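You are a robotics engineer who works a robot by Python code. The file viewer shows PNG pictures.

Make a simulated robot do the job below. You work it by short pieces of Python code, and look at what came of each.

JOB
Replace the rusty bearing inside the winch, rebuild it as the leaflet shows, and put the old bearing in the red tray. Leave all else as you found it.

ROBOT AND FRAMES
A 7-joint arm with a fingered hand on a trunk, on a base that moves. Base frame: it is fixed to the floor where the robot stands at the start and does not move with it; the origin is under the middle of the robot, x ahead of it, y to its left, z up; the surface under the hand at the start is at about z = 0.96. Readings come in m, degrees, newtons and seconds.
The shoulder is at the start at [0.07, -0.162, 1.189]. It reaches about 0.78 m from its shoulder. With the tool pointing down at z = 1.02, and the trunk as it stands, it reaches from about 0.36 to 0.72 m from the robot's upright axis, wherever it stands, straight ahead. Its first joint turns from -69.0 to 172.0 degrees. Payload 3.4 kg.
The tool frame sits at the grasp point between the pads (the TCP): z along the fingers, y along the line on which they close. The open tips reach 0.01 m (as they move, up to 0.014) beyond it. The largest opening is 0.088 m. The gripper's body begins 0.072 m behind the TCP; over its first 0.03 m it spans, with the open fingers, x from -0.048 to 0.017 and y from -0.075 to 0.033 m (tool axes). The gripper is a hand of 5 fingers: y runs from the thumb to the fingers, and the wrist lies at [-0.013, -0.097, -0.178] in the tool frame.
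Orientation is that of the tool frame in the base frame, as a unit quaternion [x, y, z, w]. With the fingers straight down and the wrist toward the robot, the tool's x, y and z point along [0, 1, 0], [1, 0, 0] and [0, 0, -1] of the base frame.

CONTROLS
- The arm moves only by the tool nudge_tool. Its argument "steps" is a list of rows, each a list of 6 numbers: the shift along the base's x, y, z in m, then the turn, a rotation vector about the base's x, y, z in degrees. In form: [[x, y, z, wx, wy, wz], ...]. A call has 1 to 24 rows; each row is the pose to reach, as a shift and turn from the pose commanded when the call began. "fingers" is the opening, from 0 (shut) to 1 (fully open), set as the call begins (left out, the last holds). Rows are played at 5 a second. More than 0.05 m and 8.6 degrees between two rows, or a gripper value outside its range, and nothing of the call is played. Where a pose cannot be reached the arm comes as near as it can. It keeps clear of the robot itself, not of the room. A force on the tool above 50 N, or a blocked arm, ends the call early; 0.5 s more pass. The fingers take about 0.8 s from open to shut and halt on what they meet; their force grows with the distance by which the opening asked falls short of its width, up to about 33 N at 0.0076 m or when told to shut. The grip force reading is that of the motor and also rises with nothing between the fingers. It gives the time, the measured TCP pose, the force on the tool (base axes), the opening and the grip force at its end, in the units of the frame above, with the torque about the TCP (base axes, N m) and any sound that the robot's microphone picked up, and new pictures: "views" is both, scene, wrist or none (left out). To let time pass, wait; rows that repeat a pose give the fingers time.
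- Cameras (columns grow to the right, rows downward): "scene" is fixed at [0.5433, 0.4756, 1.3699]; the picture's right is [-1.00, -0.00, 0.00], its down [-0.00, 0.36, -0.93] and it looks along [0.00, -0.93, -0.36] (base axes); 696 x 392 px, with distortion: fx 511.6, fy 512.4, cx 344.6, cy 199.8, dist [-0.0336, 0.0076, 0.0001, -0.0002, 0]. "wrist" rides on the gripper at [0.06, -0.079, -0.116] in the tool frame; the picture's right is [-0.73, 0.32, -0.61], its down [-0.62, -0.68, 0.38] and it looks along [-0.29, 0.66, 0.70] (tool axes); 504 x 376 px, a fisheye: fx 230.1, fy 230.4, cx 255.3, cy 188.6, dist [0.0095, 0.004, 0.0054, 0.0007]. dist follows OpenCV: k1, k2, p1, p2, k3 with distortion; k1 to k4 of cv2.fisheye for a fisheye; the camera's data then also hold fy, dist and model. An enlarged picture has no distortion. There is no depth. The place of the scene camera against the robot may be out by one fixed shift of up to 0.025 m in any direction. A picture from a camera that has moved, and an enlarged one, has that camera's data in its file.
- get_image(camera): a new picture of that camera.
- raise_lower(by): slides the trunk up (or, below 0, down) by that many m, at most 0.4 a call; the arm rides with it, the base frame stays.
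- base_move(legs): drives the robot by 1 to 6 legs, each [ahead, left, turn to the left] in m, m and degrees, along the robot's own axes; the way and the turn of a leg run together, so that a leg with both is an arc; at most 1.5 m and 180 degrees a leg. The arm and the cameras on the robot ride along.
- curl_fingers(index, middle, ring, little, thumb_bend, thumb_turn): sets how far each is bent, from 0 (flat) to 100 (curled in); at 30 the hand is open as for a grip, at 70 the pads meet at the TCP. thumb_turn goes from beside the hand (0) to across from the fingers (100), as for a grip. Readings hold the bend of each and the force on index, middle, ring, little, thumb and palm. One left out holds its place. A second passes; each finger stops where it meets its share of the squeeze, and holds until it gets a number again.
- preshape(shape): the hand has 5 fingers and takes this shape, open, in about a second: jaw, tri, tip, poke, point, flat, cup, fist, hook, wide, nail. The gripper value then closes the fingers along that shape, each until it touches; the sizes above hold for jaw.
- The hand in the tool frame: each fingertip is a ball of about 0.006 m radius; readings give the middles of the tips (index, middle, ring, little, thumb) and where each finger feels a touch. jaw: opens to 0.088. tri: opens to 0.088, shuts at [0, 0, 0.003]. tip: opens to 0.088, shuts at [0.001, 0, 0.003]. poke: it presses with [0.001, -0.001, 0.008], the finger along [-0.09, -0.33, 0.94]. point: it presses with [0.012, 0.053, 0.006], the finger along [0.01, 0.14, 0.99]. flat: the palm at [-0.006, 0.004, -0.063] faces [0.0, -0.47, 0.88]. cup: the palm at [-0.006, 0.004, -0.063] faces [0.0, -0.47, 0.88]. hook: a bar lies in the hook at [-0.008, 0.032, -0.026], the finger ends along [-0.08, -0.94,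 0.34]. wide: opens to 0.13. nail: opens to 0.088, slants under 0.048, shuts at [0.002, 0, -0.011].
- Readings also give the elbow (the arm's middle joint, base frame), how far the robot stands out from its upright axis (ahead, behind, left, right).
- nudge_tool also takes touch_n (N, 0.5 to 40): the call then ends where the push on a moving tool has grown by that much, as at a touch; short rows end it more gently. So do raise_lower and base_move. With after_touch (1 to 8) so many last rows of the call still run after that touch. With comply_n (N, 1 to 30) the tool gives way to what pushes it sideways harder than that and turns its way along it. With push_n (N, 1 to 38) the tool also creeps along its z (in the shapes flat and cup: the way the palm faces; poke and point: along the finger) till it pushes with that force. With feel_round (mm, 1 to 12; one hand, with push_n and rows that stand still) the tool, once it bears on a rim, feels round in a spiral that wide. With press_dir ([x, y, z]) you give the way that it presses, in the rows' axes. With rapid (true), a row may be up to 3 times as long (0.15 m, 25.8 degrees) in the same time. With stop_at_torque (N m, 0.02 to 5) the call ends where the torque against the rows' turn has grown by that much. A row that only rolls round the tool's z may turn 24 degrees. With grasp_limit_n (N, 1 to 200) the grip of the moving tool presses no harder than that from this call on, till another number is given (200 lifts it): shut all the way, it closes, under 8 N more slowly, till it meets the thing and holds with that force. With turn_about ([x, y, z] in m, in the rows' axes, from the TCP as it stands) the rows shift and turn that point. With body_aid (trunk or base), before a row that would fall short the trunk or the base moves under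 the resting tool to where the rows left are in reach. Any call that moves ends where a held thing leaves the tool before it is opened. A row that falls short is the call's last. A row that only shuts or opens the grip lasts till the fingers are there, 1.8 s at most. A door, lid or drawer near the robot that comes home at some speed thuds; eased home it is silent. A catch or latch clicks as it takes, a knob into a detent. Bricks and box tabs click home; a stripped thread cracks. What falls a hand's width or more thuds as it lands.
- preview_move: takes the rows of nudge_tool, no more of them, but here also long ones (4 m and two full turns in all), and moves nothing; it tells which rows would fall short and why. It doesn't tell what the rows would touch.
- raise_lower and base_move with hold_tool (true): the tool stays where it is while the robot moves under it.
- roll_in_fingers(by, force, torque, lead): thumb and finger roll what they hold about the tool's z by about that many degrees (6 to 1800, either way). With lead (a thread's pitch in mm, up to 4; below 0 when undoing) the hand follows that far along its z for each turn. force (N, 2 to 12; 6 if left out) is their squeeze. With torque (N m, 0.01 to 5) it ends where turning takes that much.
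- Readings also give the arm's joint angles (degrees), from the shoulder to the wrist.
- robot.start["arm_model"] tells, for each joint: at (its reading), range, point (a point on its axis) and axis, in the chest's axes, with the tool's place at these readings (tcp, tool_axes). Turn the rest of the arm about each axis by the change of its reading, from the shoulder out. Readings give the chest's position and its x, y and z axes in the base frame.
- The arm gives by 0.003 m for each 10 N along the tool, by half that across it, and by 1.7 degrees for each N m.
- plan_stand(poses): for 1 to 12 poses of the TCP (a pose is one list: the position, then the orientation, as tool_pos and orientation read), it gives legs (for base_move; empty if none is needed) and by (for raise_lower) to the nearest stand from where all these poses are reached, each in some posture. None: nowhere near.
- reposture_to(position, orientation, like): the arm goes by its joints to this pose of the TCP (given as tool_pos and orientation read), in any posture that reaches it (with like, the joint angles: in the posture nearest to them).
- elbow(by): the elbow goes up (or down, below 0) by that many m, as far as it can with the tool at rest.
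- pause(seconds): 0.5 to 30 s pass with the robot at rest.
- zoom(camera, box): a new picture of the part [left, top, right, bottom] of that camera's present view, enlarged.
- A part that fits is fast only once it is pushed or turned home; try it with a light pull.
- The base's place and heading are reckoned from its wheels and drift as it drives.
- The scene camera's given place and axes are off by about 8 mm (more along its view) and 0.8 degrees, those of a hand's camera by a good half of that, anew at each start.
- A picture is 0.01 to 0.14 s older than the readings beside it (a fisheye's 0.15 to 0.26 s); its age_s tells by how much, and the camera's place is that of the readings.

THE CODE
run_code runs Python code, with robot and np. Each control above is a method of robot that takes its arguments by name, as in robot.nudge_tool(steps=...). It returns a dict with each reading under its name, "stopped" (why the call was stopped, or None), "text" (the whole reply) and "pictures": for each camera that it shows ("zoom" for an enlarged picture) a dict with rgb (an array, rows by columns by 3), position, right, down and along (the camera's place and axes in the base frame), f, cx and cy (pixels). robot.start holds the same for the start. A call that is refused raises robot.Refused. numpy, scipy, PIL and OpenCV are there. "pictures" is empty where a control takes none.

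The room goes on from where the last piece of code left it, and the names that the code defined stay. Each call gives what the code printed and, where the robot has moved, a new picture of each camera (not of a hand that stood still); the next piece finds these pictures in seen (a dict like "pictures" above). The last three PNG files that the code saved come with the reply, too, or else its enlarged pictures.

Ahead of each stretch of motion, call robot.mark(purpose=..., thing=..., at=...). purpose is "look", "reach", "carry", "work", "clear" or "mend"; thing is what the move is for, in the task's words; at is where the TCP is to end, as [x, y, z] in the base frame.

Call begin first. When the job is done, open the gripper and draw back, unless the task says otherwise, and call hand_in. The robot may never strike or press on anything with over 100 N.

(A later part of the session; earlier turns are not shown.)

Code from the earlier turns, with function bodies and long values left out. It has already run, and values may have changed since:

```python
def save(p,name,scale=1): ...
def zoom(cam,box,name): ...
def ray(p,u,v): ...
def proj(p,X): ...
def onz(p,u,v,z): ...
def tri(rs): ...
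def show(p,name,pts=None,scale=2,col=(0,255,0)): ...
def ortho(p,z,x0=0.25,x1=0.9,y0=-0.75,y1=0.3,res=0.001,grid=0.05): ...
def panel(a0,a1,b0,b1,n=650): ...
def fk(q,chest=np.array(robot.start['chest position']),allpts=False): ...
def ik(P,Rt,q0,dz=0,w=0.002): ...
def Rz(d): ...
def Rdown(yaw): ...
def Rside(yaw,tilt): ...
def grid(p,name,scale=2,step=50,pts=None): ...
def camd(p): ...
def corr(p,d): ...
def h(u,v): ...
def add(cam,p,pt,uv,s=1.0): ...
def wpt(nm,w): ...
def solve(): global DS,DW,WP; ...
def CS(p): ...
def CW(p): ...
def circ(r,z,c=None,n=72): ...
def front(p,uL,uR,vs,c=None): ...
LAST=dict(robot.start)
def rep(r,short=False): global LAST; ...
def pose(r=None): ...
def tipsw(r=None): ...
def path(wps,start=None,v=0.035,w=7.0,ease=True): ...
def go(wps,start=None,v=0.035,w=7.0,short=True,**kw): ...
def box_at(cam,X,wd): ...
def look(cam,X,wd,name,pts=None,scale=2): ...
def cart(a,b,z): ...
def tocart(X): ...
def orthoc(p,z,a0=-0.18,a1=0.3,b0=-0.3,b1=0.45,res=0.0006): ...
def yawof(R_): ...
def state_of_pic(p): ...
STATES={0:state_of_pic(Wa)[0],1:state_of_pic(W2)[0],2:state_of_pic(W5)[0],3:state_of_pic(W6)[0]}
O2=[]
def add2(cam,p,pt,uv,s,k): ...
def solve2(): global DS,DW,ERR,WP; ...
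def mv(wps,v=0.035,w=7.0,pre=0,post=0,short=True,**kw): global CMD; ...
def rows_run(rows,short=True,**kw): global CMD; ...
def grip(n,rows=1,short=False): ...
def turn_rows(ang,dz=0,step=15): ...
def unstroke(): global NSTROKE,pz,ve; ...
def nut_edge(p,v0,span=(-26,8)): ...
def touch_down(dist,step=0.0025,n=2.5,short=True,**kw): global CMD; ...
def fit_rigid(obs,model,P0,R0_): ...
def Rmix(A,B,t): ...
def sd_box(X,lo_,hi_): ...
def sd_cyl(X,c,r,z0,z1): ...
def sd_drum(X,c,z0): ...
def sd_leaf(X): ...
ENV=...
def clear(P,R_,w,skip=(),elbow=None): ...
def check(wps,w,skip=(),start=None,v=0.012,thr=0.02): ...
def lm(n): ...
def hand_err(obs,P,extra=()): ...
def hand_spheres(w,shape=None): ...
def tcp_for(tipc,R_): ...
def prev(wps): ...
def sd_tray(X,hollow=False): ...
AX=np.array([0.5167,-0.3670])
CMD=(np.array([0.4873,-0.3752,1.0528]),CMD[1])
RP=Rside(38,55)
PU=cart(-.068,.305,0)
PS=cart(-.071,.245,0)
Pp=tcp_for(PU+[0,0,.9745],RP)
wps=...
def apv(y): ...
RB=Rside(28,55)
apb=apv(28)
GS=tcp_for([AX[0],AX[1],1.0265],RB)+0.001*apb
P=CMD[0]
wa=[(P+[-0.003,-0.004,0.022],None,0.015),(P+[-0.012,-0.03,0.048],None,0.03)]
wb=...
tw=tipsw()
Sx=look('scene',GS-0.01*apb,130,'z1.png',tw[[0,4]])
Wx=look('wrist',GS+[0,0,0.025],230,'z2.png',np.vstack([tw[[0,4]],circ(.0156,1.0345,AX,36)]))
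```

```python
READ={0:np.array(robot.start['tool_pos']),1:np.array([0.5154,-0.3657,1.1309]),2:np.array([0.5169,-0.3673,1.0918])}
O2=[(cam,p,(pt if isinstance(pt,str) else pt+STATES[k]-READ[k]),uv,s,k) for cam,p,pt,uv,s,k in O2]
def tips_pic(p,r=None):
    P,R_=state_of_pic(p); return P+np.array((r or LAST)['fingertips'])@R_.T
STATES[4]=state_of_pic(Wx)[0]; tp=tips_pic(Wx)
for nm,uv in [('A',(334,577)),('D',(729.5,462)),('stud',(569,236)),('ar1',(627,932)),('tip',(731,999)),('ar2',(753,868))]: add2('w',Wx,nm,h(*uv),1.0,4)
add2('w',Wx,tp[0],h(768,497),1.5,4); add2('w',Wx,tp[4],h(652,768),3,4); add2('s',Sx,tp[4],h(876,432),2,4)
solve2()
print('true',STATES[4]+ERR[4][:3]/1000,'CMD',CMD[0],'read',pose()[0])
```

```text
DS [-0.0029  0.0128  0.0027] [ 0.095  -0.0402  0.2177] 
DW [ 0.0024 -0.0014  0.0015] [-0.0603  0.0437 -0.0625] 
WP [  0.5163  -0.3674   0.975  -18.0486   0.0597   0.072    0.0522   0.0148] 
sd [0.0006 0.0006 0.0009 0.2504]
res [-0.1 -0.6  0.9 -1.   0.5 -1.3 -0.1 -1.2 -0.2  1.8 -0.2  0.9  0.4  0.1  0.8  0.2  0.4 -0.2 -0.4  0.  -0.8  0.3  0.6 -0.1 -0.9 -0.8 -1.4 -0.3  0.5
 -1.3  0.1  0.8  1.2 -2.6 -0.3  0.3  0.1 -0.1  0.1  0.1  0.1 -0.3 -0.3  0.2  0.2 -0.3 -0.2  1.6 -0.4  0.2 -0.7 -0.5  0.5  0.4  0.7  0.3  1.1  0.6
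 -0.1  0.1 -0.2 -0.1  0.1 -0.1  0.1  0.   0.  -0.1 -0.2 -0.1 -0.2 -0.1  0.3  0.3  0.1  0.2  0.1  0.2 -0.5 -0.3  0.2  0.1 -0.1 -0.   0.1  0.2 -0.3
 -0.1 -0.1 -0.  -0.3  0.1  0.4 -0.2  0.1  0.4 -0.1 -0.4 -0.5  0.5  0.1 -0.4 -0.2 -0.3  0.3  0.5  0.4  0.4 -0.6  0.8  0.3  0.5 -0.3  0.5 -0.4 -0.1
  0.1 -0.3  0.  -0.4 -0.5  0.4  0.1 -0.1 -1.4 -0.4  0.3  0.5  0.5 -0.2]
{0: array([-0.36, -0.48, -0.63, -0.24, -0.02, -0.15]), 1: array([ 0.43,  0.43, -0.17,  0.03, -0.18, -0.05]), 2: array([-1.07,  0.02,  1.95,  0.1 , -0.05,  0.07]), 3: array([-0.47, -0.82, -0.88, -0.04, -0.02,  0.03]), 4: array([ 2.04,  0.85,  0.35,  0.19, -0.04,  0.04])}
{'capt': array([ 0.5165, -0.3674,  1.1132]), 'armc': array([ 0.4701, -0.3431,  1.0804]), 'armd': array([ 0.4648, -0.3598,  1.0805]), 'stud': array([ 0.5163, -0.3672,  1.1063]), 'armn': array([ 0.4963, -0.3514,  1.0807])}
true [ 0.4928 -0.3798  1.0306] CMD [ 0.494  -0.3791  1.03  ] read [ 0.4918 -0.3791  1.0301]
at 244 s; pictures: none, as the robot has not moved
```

```python
AX=np.array([0.5163,-0.3673]); YAW=WP[3]
CMD=(np.array([0.4928,-0.3797,1.0305]),CMD[1])
GS=tcp_for([AX[0],AX[1],1.0262],RB)+0.0003*apb
mv([(GS,RB)],v=0.012,fingers=0.55)
r=grip(7)
Sx=look('scene',GS,110,'z3.png')
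SP_SEAT=(CMD[0].copy(),CMD[1].copy())
ok=r['finger forces'][0]>3 and r['finger forces'][4]>3 and 0.02<r['gripper_width']<0.032
if ok:
    robot.mark(purpose='carry',thing='spacer',at=[float(x) for x in tcp_for(PS+[0,0,.971],RP)])
    mv([(CMD[0]+[0,0,0.05],None,0.009),(CMD[0]+[0,0,0.101],None,0.014)],short=False)
    Sx=look('scene',[AX[0],AX[1],1.115],130,'z1.png')
    Wx=look('wrist',CMD[0],150,'z2.png')
```

```text
t 245.3 pos [0.515, -0.3669, 1.0288] F [-1.0, -0.3, 0.8] T [0.01, 0.0, 0.03] w 0.0477 ff [0.0, 0.0, 0.1, 0.0, 0.0, 0.1] stop None
time: 247.1
tool_pos: [0.5148, -0.3674, 1.0288]
orientation: [0.927, 0.229, 0.289, -0.072]
ft_force: [0.1, -0.8, -0.3]
mean force: [0.04, -0.44, 0.07]
torque: [0.0, -0.01, -0.02]
gripper_width: 0.0253
gripper_force: 7.0
shape: tip
bend: [58.0, 97.0, 98.0, 99.0, 57.0, 100.0]
finger forces: [7.1, 0.0, 0.0, 0.1, 6.6, 0.1]
fingertips: [[0.0014, 0.0177, 0.0045], [-0.006, -0.0026, -0.0455], [-0.0201, -0.0057, -0.0513], [-0.0295, -0.0068, -0.0565], [0.0, -0.0206, 0.0023]]
touch: [[0.0011, 0.0145, 0.0044], -, -, -, [-0.0002, -0.016, 0.0028]]
joint angles: [81.3, 71.6, -117.6, 106.1, 14.3, -50.9, 152.2]
elbow: [0.1863, -0.4481, 1.3166]
joints allow a turn about the tool's z of: [140.0, -60.0]
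trunk travel left (down, up): [-0.836, 0.104]
robot x, y, heading: [0.0006, -0.0028, -0.2]
stands out: [0.534, 0.261, 0.261, 0.519]
chest position: [-0.0002, -0.0029, 1.3495]
chest axes: [[1.0, -0.0001, -0.0004], [0.0001, 1.0, 0.0026], [0.0004, -0.0026, 1.0]]
time: 249.7
tool_pos: [0.5155, -0.3696, 1.1302]
orientation: [0.927, 0.229, 0.289, -0.072]
ft_force: [0.0, 0.6, 0.2]
torque: [0.0, 0.03, -0.01]
gripper_width: 0.0249
gripper_force: 7.3
shape: tip
bend: [58.0, 100.0, 100.0, 100.0, 56.0, 100.0]
finger forces: [6.4, 0.0, 0.0, 0.1, 6.8, 0.0]
fingertips: [[0.0001, 0.0183, 0.0042], [-0.0076, -0.0016, -0.0484], [-0.0216, -0.0033, -0.055], [-0.0308, -0.0054, -0.0592], [0.0, -0.0206, 0.0023]]
touch: [[0.0009, 0.015, 0.0047], -, -, -, [-0.0001, -0.0164, 0.0018]]
joint angles: [93.1, 79.4, -110.3, 115.4, 31.9, -58.7, 132.7]
elbow: [0.1506, -0.4586, 1.3473]
joints allow a turn about the tool's z of: [120.0, -60.0]
trunk travel left (down, up): [-0.836, 0.104]
robot x, y, heading: [0.0006, -0.0028, -0.2]
stands out: [0.533, 0.261, 0.261, 0.53]
chest position: [-0.0005, -0.0026, 1.3495]
chest axes: [[1.0, 0.0, -0.0002], [0.0, 1.0, 0.0024], [0.0002, -0.0024, 1.0]]
at 250 s; pictures: scene, wrist, z3.png, z1.png, z2.png
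```

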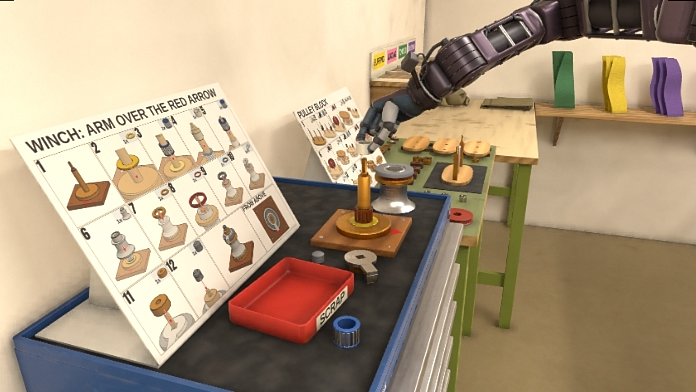

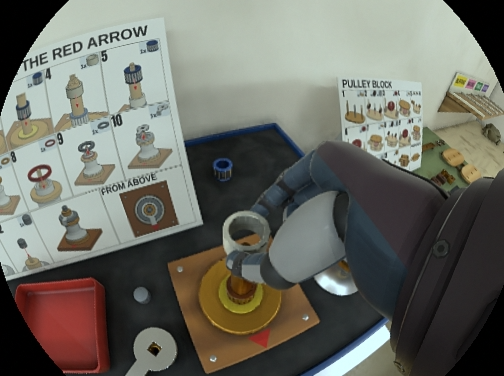

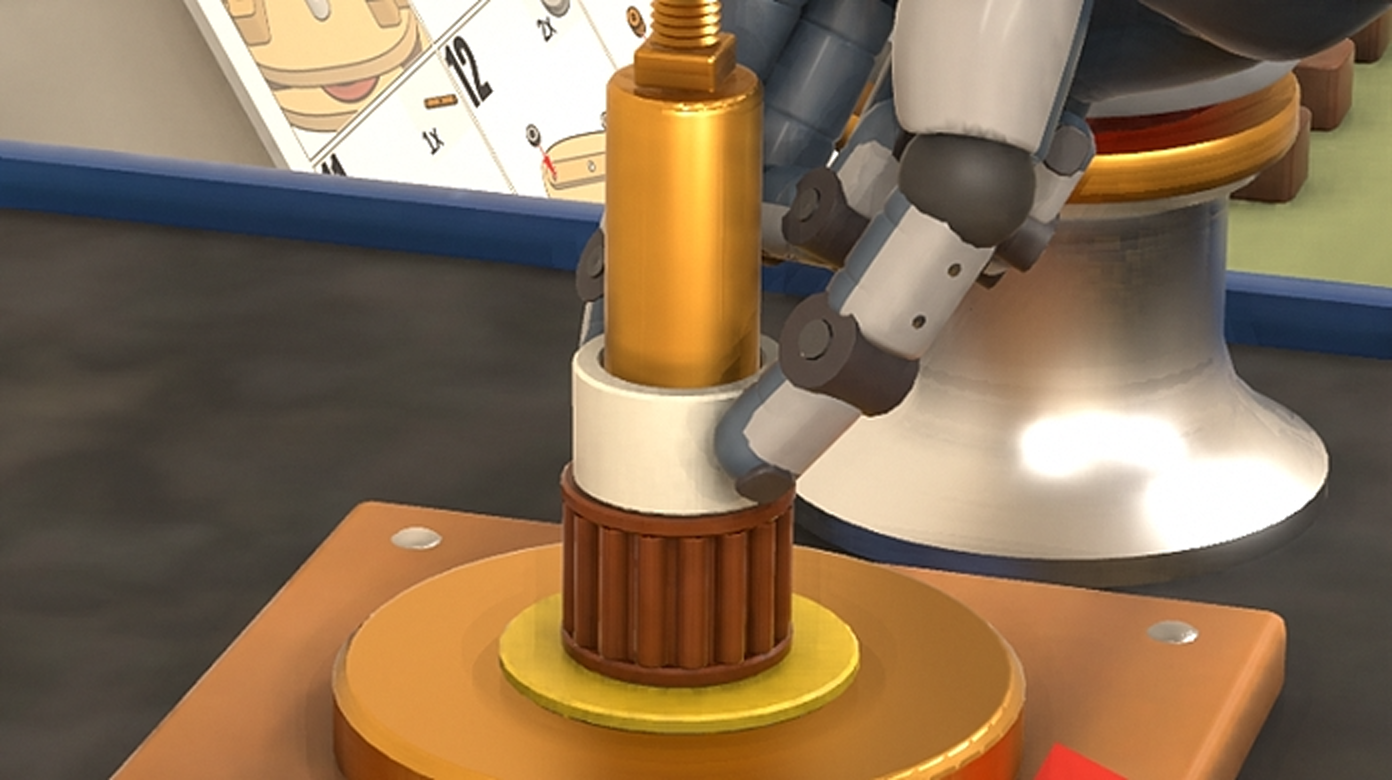

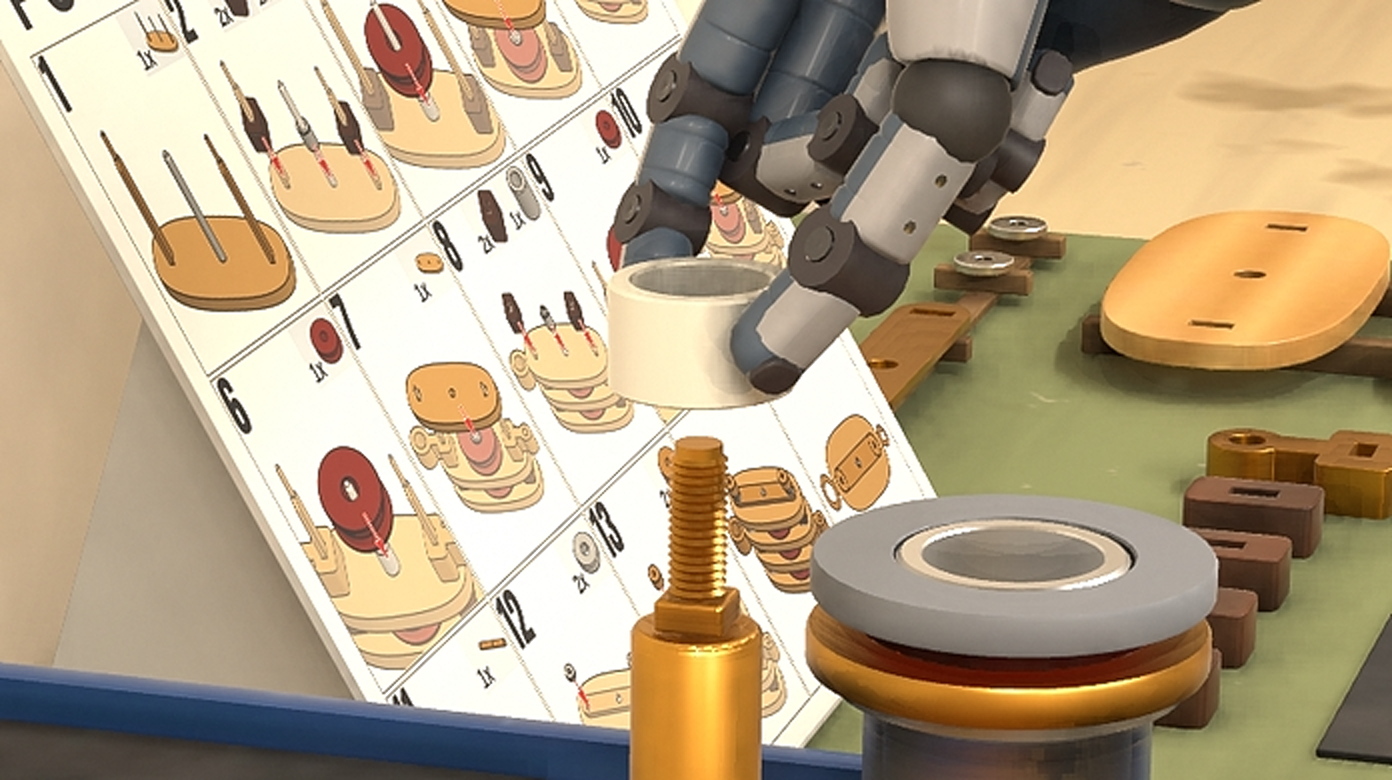

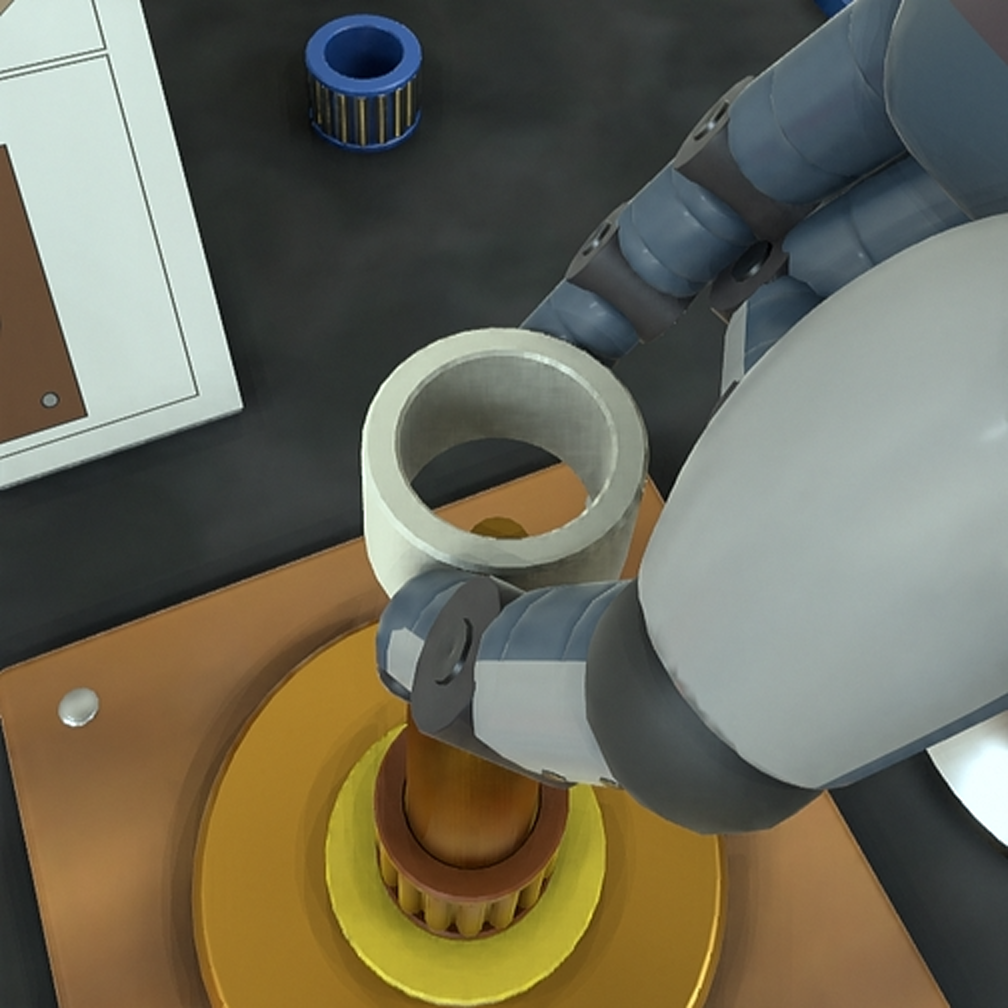

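```python
W_spup=Wx; SP_UP=(CMD[0].copy(),CMD[1].copy())
ENV['stack']=lambda X:sd_cyl(X,(0,0),.017,.99,1.016)
Pp=tcp_for(PS+[0,0,.971],RP)
wps=[(cart(-.02,.07,1.128),Rside(31,55)),(cart(-.06,.19,1.08),Rside(37,55)),(Pp+[0,-0.003,.05],RP),(Pp+[0,0,.008],RP,0.018)]
check(wps+[(Pp,RP)],0.044)
mv(wps,v=0.04)
r=touch_down(0.015,0.0025,2.2)
Sx=look('scene',Pp,150,'z1.png')
SP_PUT=(CMD[0].copy(),CMD[1].copy())
if r['stopped']:
    ENV['sp']=lambda X:sd_cyl(X,(-.071,.245),.016,.96,.979)
    GR=tcp_for([AX[0],AX[1],1.0055],RB)+0.0005*apb
    robot.mark(purpose='clear',thing='spacer',at=[float(x) for x in CMD[0]+[-.01,-.02,.05]])
    P=CMD[0]
    wa=[(P+[-0.002,-0.003,0.025],None,0.015),(P+[-0.010,-0.022,0.05],None,0.03)]
    wb=[(cart(-.085,.13,1.035),Rside(34,55)),(cart(-.075,.025,1.028),Rside(30,55)),(GR-0.05*apb+[0,0,0.008],RB,0.03),(GR-0.022*apb+[0,0,0.001],RB,0.018)]
    check(wa+wb+[(GR,RB)],0.05)
    mv(wa,pre=1,fingers=0.5)
    Ssp=look('scene',PS+[0,0,.975],100,'z3.png')
    robot.mark(purpose='reach',thing='rusty bearing',at=[float(x) for x in GR])
    mv(wb,v=0.04,fingers=0.6)
    Wx=look('wrist',GR+[0,0,0.04],250,'z2.png',np.vstack([circ(.0168,1.016,AX,36)]))
```

```text
{'cart': (0.0025, 0.96), 'rimF': (0.0073, 0.96), 'spindle': (0.0147, 0.07), 'tray': (0.0059, 0.96)}
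t 252.3 pos [0.5255, -0.1122, 0.9831] F [0.0, 0.0, -0.6] T [0.02, -0.01, 0.02] w 0.0248 ff [6.2, 0.0, 0.0, 0.0, 6.7, 0.0] stop None
t 254.0 pos [0.5245, -0.1122, 0.9728] F [0.2, -0.8, 0.5] T [-0.01, 0.02, 0.04] w 0.025 ff [6.4, 0.0, 0.1, 0.1, 6.7, 0.1] stop stopped in row 6: the force on the tool changed by as much as was asked; the commanded pose now lies on the row's line, as far along as the tool got
{'cart': (0.009, 0.0), 'rimF': (0.0098, 0.0), 'disc': (0.01, 0.96), 'spindle': (0.0076, 0.96), 'tray': (0.0034, 0.0), 'drum': (0.0185, 0.81), 'stack': (0.006, 0.96), 'sp': (0.0062, 0.0)}
t 256.2 pos [0.5155, -0.1358, 1.0229] F [0.0, -0.4, -0.2] T [0.01, 0.02, 0.01] w 0.045 ff [0.0, 0.1, 0.1, 0.1, 0.0, 0.0] stop None
t 258.8 pos [0.4962, -0.3795, 1.0076] F [0.5, -0.3, -0.9] T [-0.01, 0.02, -0.02] w 0.0544 ff [0.0, 0.1, 0.0, 0.0, 0.0, 0.0] stop None
at 259 s; pictures: scene, wrist, z1.png, z3.png, z2.png
```

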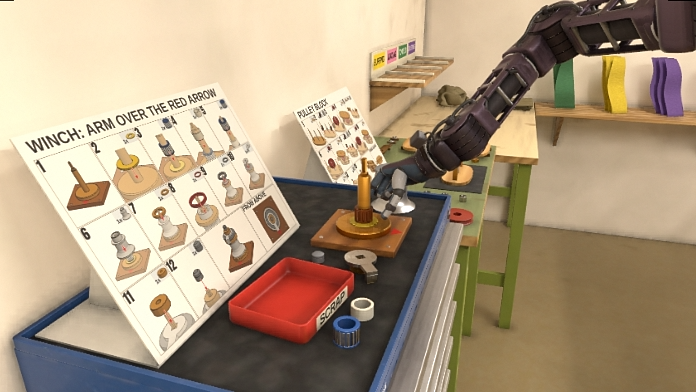

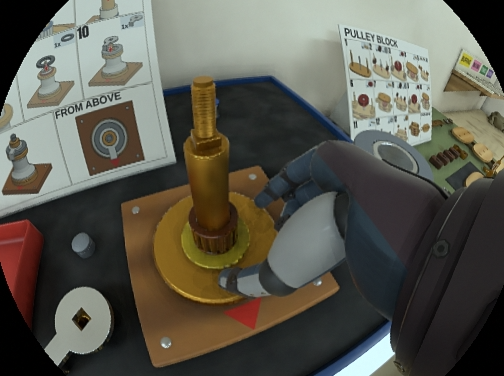

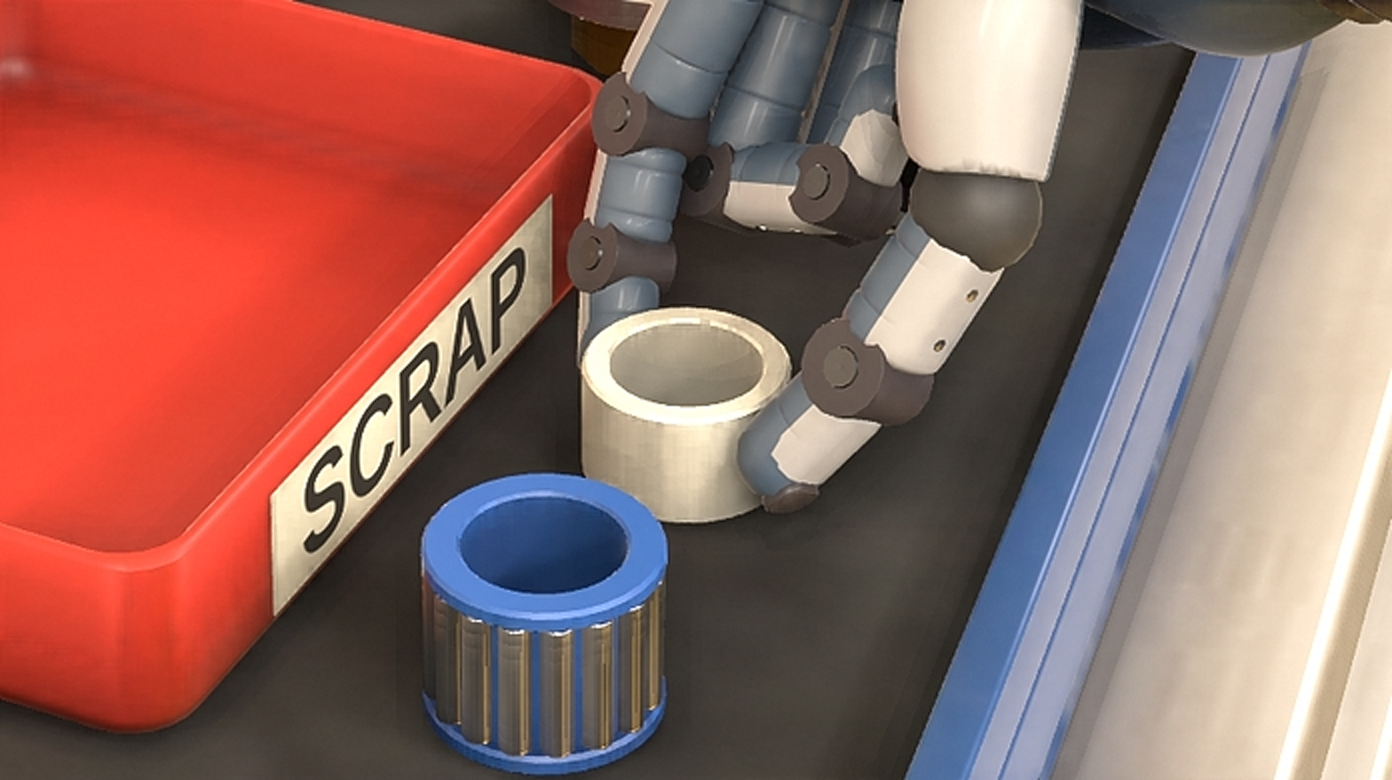

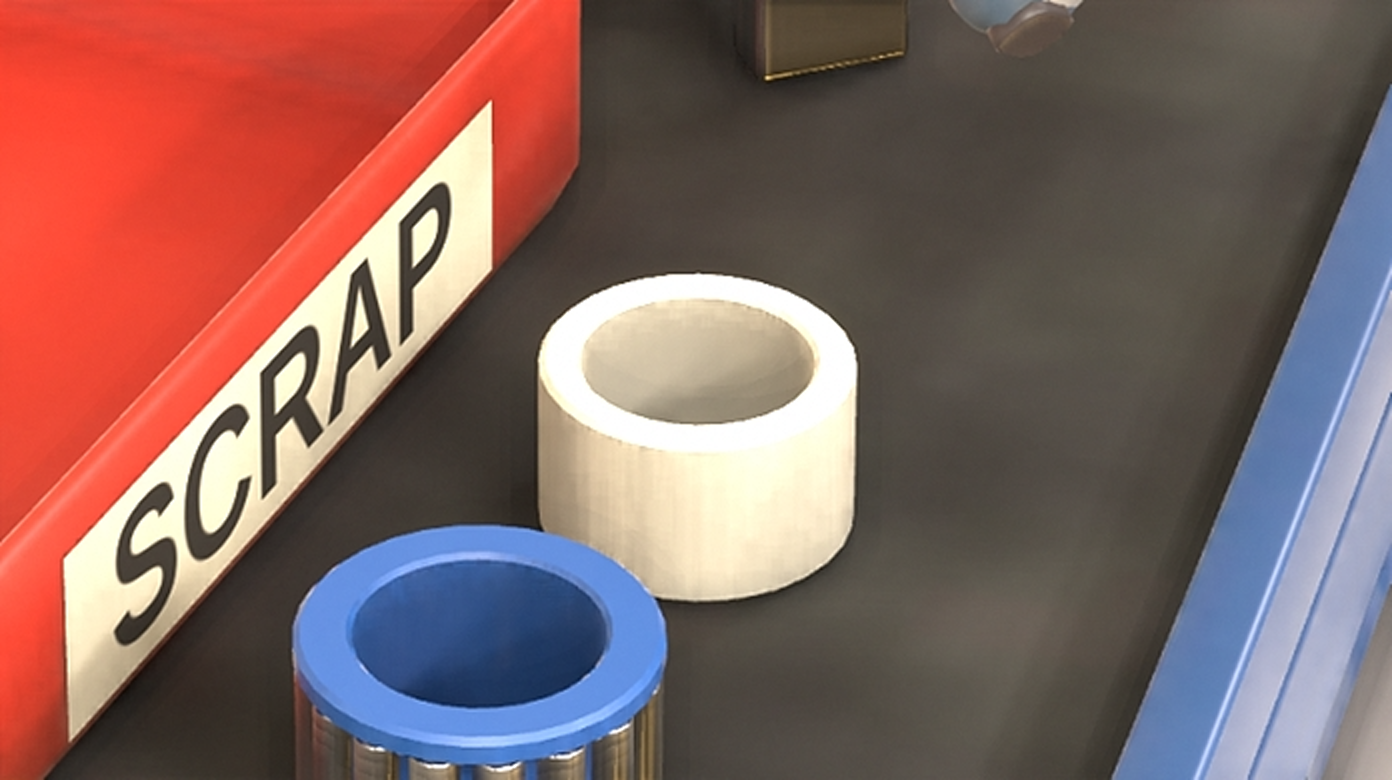

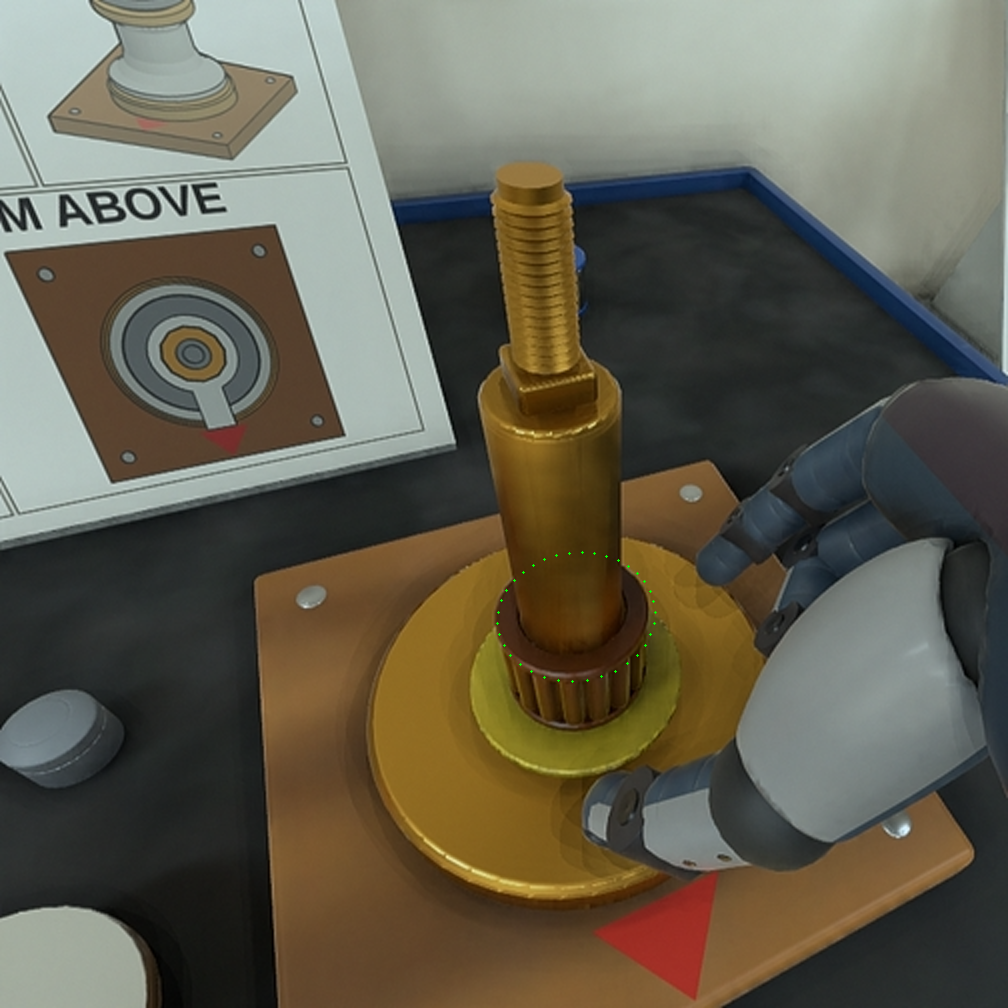

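```python
def true_pose(obs):
    P,R_=state_of_pic(obs[0][0]); e=hand_err(obs,P)
    print('true',P+e[:3],'CMD',CMD[0],'read',pose()[0]); return P+e[:3],e
Pt,e=true_pose([(Wx,'A',(311,597)),(Wx,'D',(691,493)),(Wx,'stud',(529,177)),(Wx,'ar1',(592,932)),(Wx,'tip',(696,1000)),(Wx,'C',(897,826))])
CMD=(Pt,CMD[1])
GR=tcp_for([AX[0],AX[1],1.0055],RB)+0.0003*apb
mv([(GR,RB)],v=0.012,fingers=0.57)
r=grip(9,short=True)
RB_SEAT=(CMD[0].copy(),CMD[1].copy())
Sx=look('scene',GR,110,'z3.png')
robot.mark(purpose='carry',thing='rusty bearing',at=[float(x) for x in cart(0.04,0.255,0.98)])
r=rows_run([[0,0,z,0,0,0] for z in (.002,.005,.009,.014)],False,touch_n=7)
Sx=look('scene',GR,110,'z1.png')
```

```text
err mm [-1.47 -0.61  0.82] deg [ 0.01 -0.17  0.26] res [ 0.1 -0.4  0.4  0.1  0.2  0.2  0.1  0.9 -0.7  0.9  0.1 -2.1]
true [ 0.4933 -0.38    1.0102] CMD [ 0.4958 -0.3782  1.009 ] read [ 0.4962 -0.3795  1.0076]
t 260.0 pos [0.5175, -0.3665, 1.0072] F [-0.2, -0.4, -0.7] T [0.02, 0.0, 0.01] w 0.0505 ff [0.0, 0.0, 0.1, 0.1, 0.0, 0.0] stop None
t 262.5 pos [0.5178, -0.3669, 1.0074] F [1.2, -2.7, 0.4] T [-0.04, 0.0, 0.0] w 0.0283 ff [9.2, 0.0, 0.1, 0.1, 7.2, 0.1] stop None
time: 263.8
tool_pos: [0.5177, -0.3673, 1.0215]
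orientation: [0.927, 0.229, 0.289, -0.073]
ft_force: [1.0, -1.3, -1.0]
torque: [-0.01, 0.03, 0.0]
gripper_width: 0.0282
gripper_force: 8.9
shape: tip
bend: [57.0, 100.0, 100.0, 100.0, 56.0, 100.0]
finger forces: [9.3, 0.0, 0.0, 0.0, 7.2, 0.1]
fingertips: [[0.0004, 0.0193, 0.0033], [-0.0071, -0.0027, -0.0494], [-0.0208, -0.005, -0.0547], [-0.0311, -0.0052, -0.059], [-0.0002, -0.0214, 0.002]]
touch: [[-0.0003, 0.0162, 0.0032], -, -, -, [0.0, -0.0168, 0.0017]]
joint angles: [75.0, 70.9, -111.5, 104.6, 13.1, -50.9, 151.6]
elbow: [0.1892, -0.4436, 1.3096]
joints allow a turn about the tool's z of: [140.0, -60.0]
trunk travel left (down, up): [-0.837, 0.103]
robot x, y, heading: [0.0006, -0.0028, -0.2]
stands out: [0.537, 0.261, 0.261, 0.516]
chest position: [0.0014, -0.0026, 1.3529]
chest axes: [[1.0, 0.0, -0.0007], [0.0, 1.0, 0.0026], [0.0007, -0.0026, 1.0]]
at 264 s; pictures: scene, wrist, z3.png, z1.png
```

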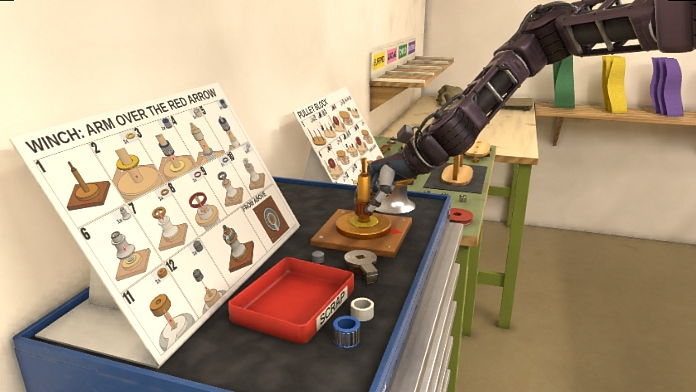

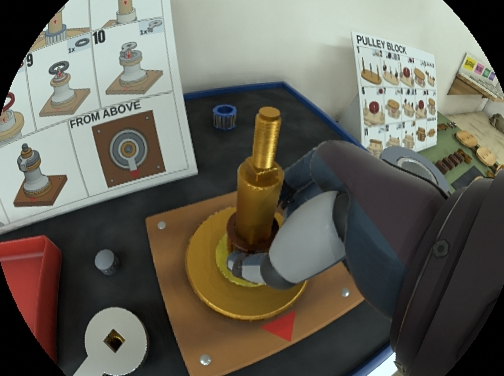

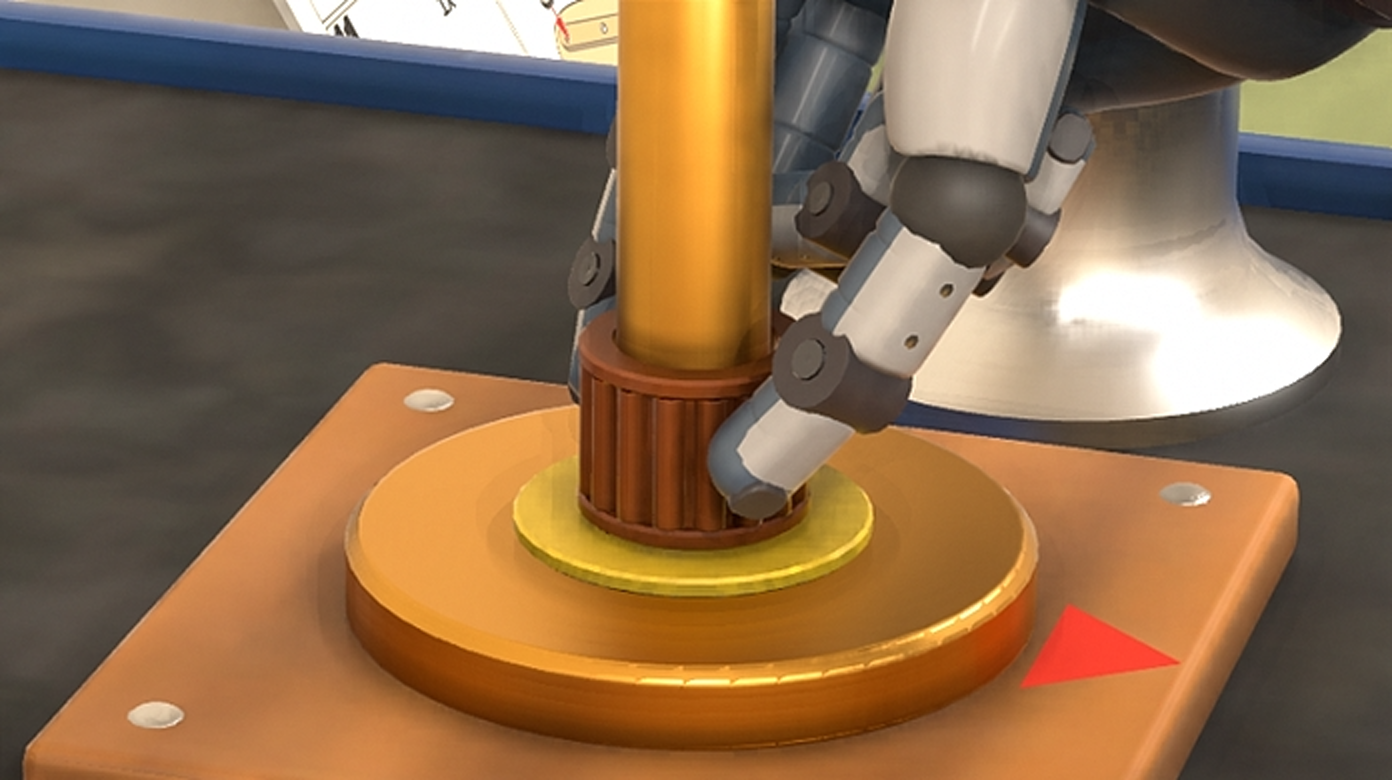

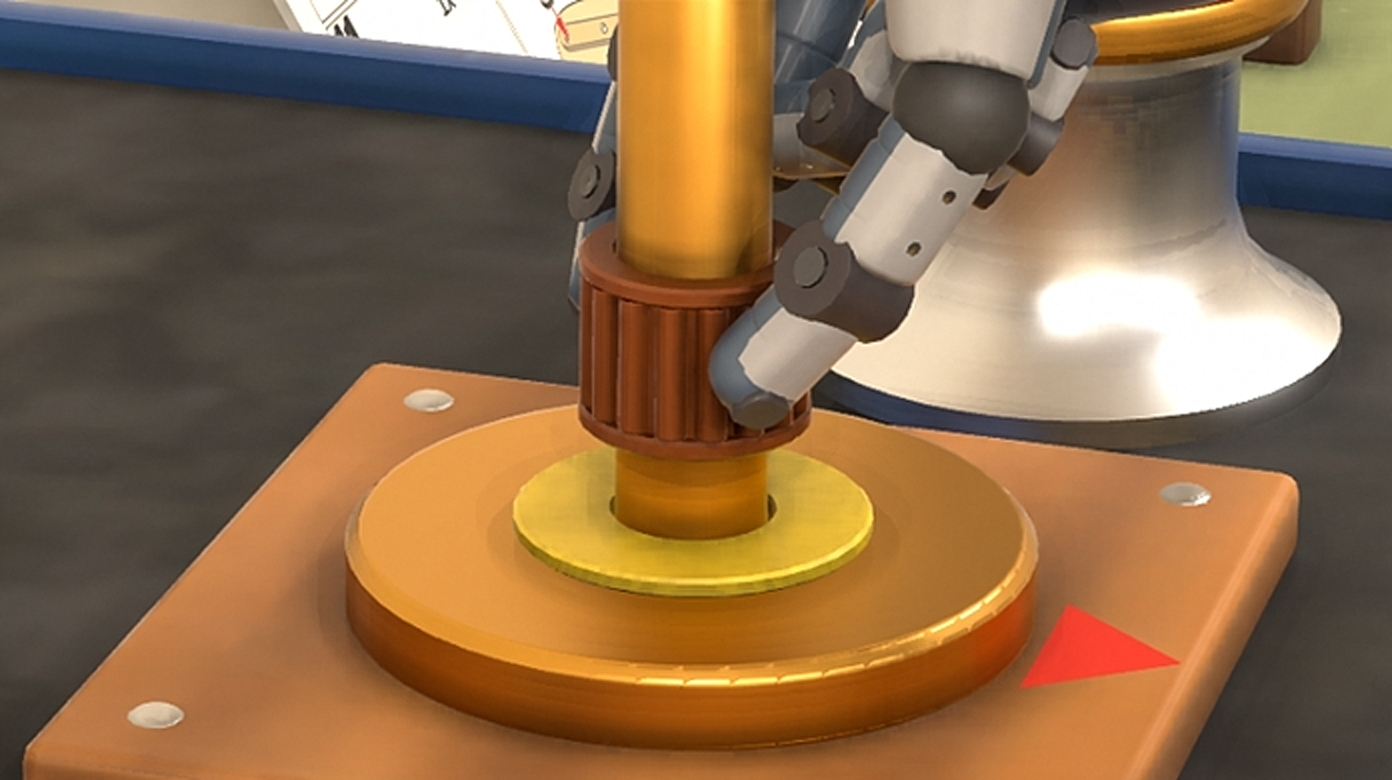

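```python
mv([(CMD[0]+[0.0006,-0.0011,0.012],None,0.009),(np.r_[CMD[0][:2]+[0.0006,-0.0011],1.134],None,0.014)])
del ENV['stack']
ENV['tray']=lambda X:sd_tray(X,True)
RT=Rside(45,55); Pp=tcp_for(cart(0.04,0.275,.979),RT)
wps=[(cart(0.005,.07,1.13),Rside(33,55)),(cart(0.03,.21,1.085),Rside(43,55)),(Pp+[0,-0.003,.05],RT),(Pp+[0,0,.009],RT,0.018)]
check(wps+[(Pp,RT)],0.05); prev(wps+[(Pp,RT)])
Sx=look('scene',[AX[0],AX[1],1.115],130,'z3.png')
print(LAST['finger forces'],LAST['touch'])
```

```text
t 266.9 pos [0.5176, -0.3669, 1.1341] F [-0.2, -0.9, -0.4] T [-0.01, 0.02, 0.02] w 0.0281 ff [8.3, 0.0, 0.0, 0.1, 8.3, 0.0] stop None
{'cart': (0.0105, 0.97), 'tray': (0.0062, 0.97)}
every row is in reach

[8.3, 0.0, 0.0, 0.1, 8.3, 0.0] [[0.0005, 0.0166, 0.0027], None, None, None, [0.0006, -0.0167, 0.0021]]
at 267 s; pictures: scene, wrist, z3.png
```

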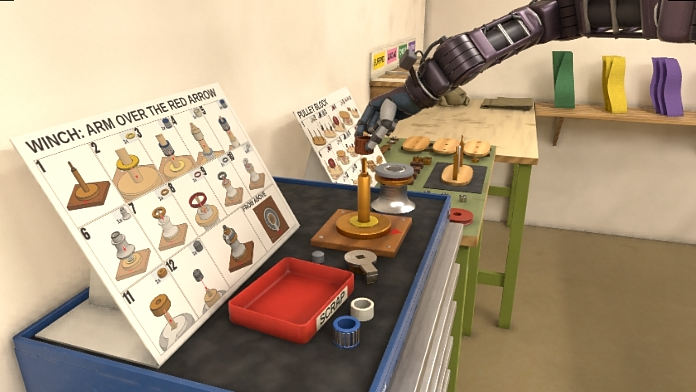

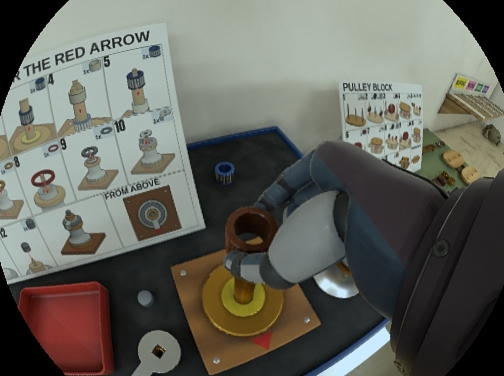

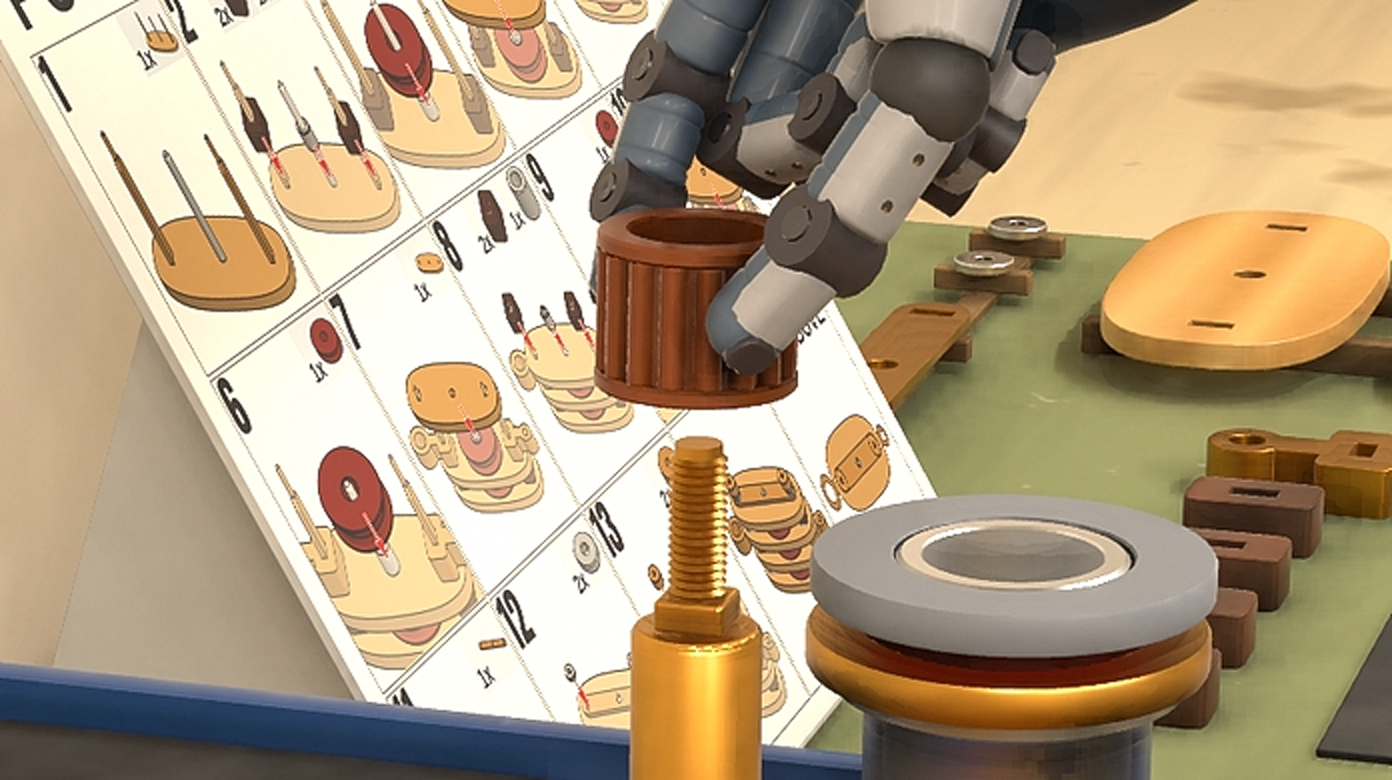

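```python
W_rup=look('wrist',CMD[0],150,'z3.png'); R_UP=(CMD[0].copy(),CMD[1].copy())
mv(wps,v=0.04)
r=touch_down(0.016,0.0025,2.2)
Sx=look('scene',Pp,200,'z1.png')
Wx=look('wrist',Pp,220,'z2.png')
```

```text
t 270.3 pos [0.6404, -0.1178, 0.99] F [-0.3, 0.0, -0.2] T [-0.01, -0.01, 0.02] w 0.0277 ff [8.3, 0.1, 0.0, 0.0, 8.4, 0.0] stop None
t 272.0 pos [0.6409, -0.1174, 0.9802] F [-0.2, -0.5, 0.0] T [0.01, -0.01, -0.04] w 0.0282 ff [8.7, 0.0, 0.0, 0.0, 8.6, 0.0] stop stopped in row 6: the force on the tool changed by as much as was asked; the commanded pose now lies on the row's line, as far along as the tool got
at 272 s; pictures: scene, wrist, z3.png, z1.png, z2.png
```

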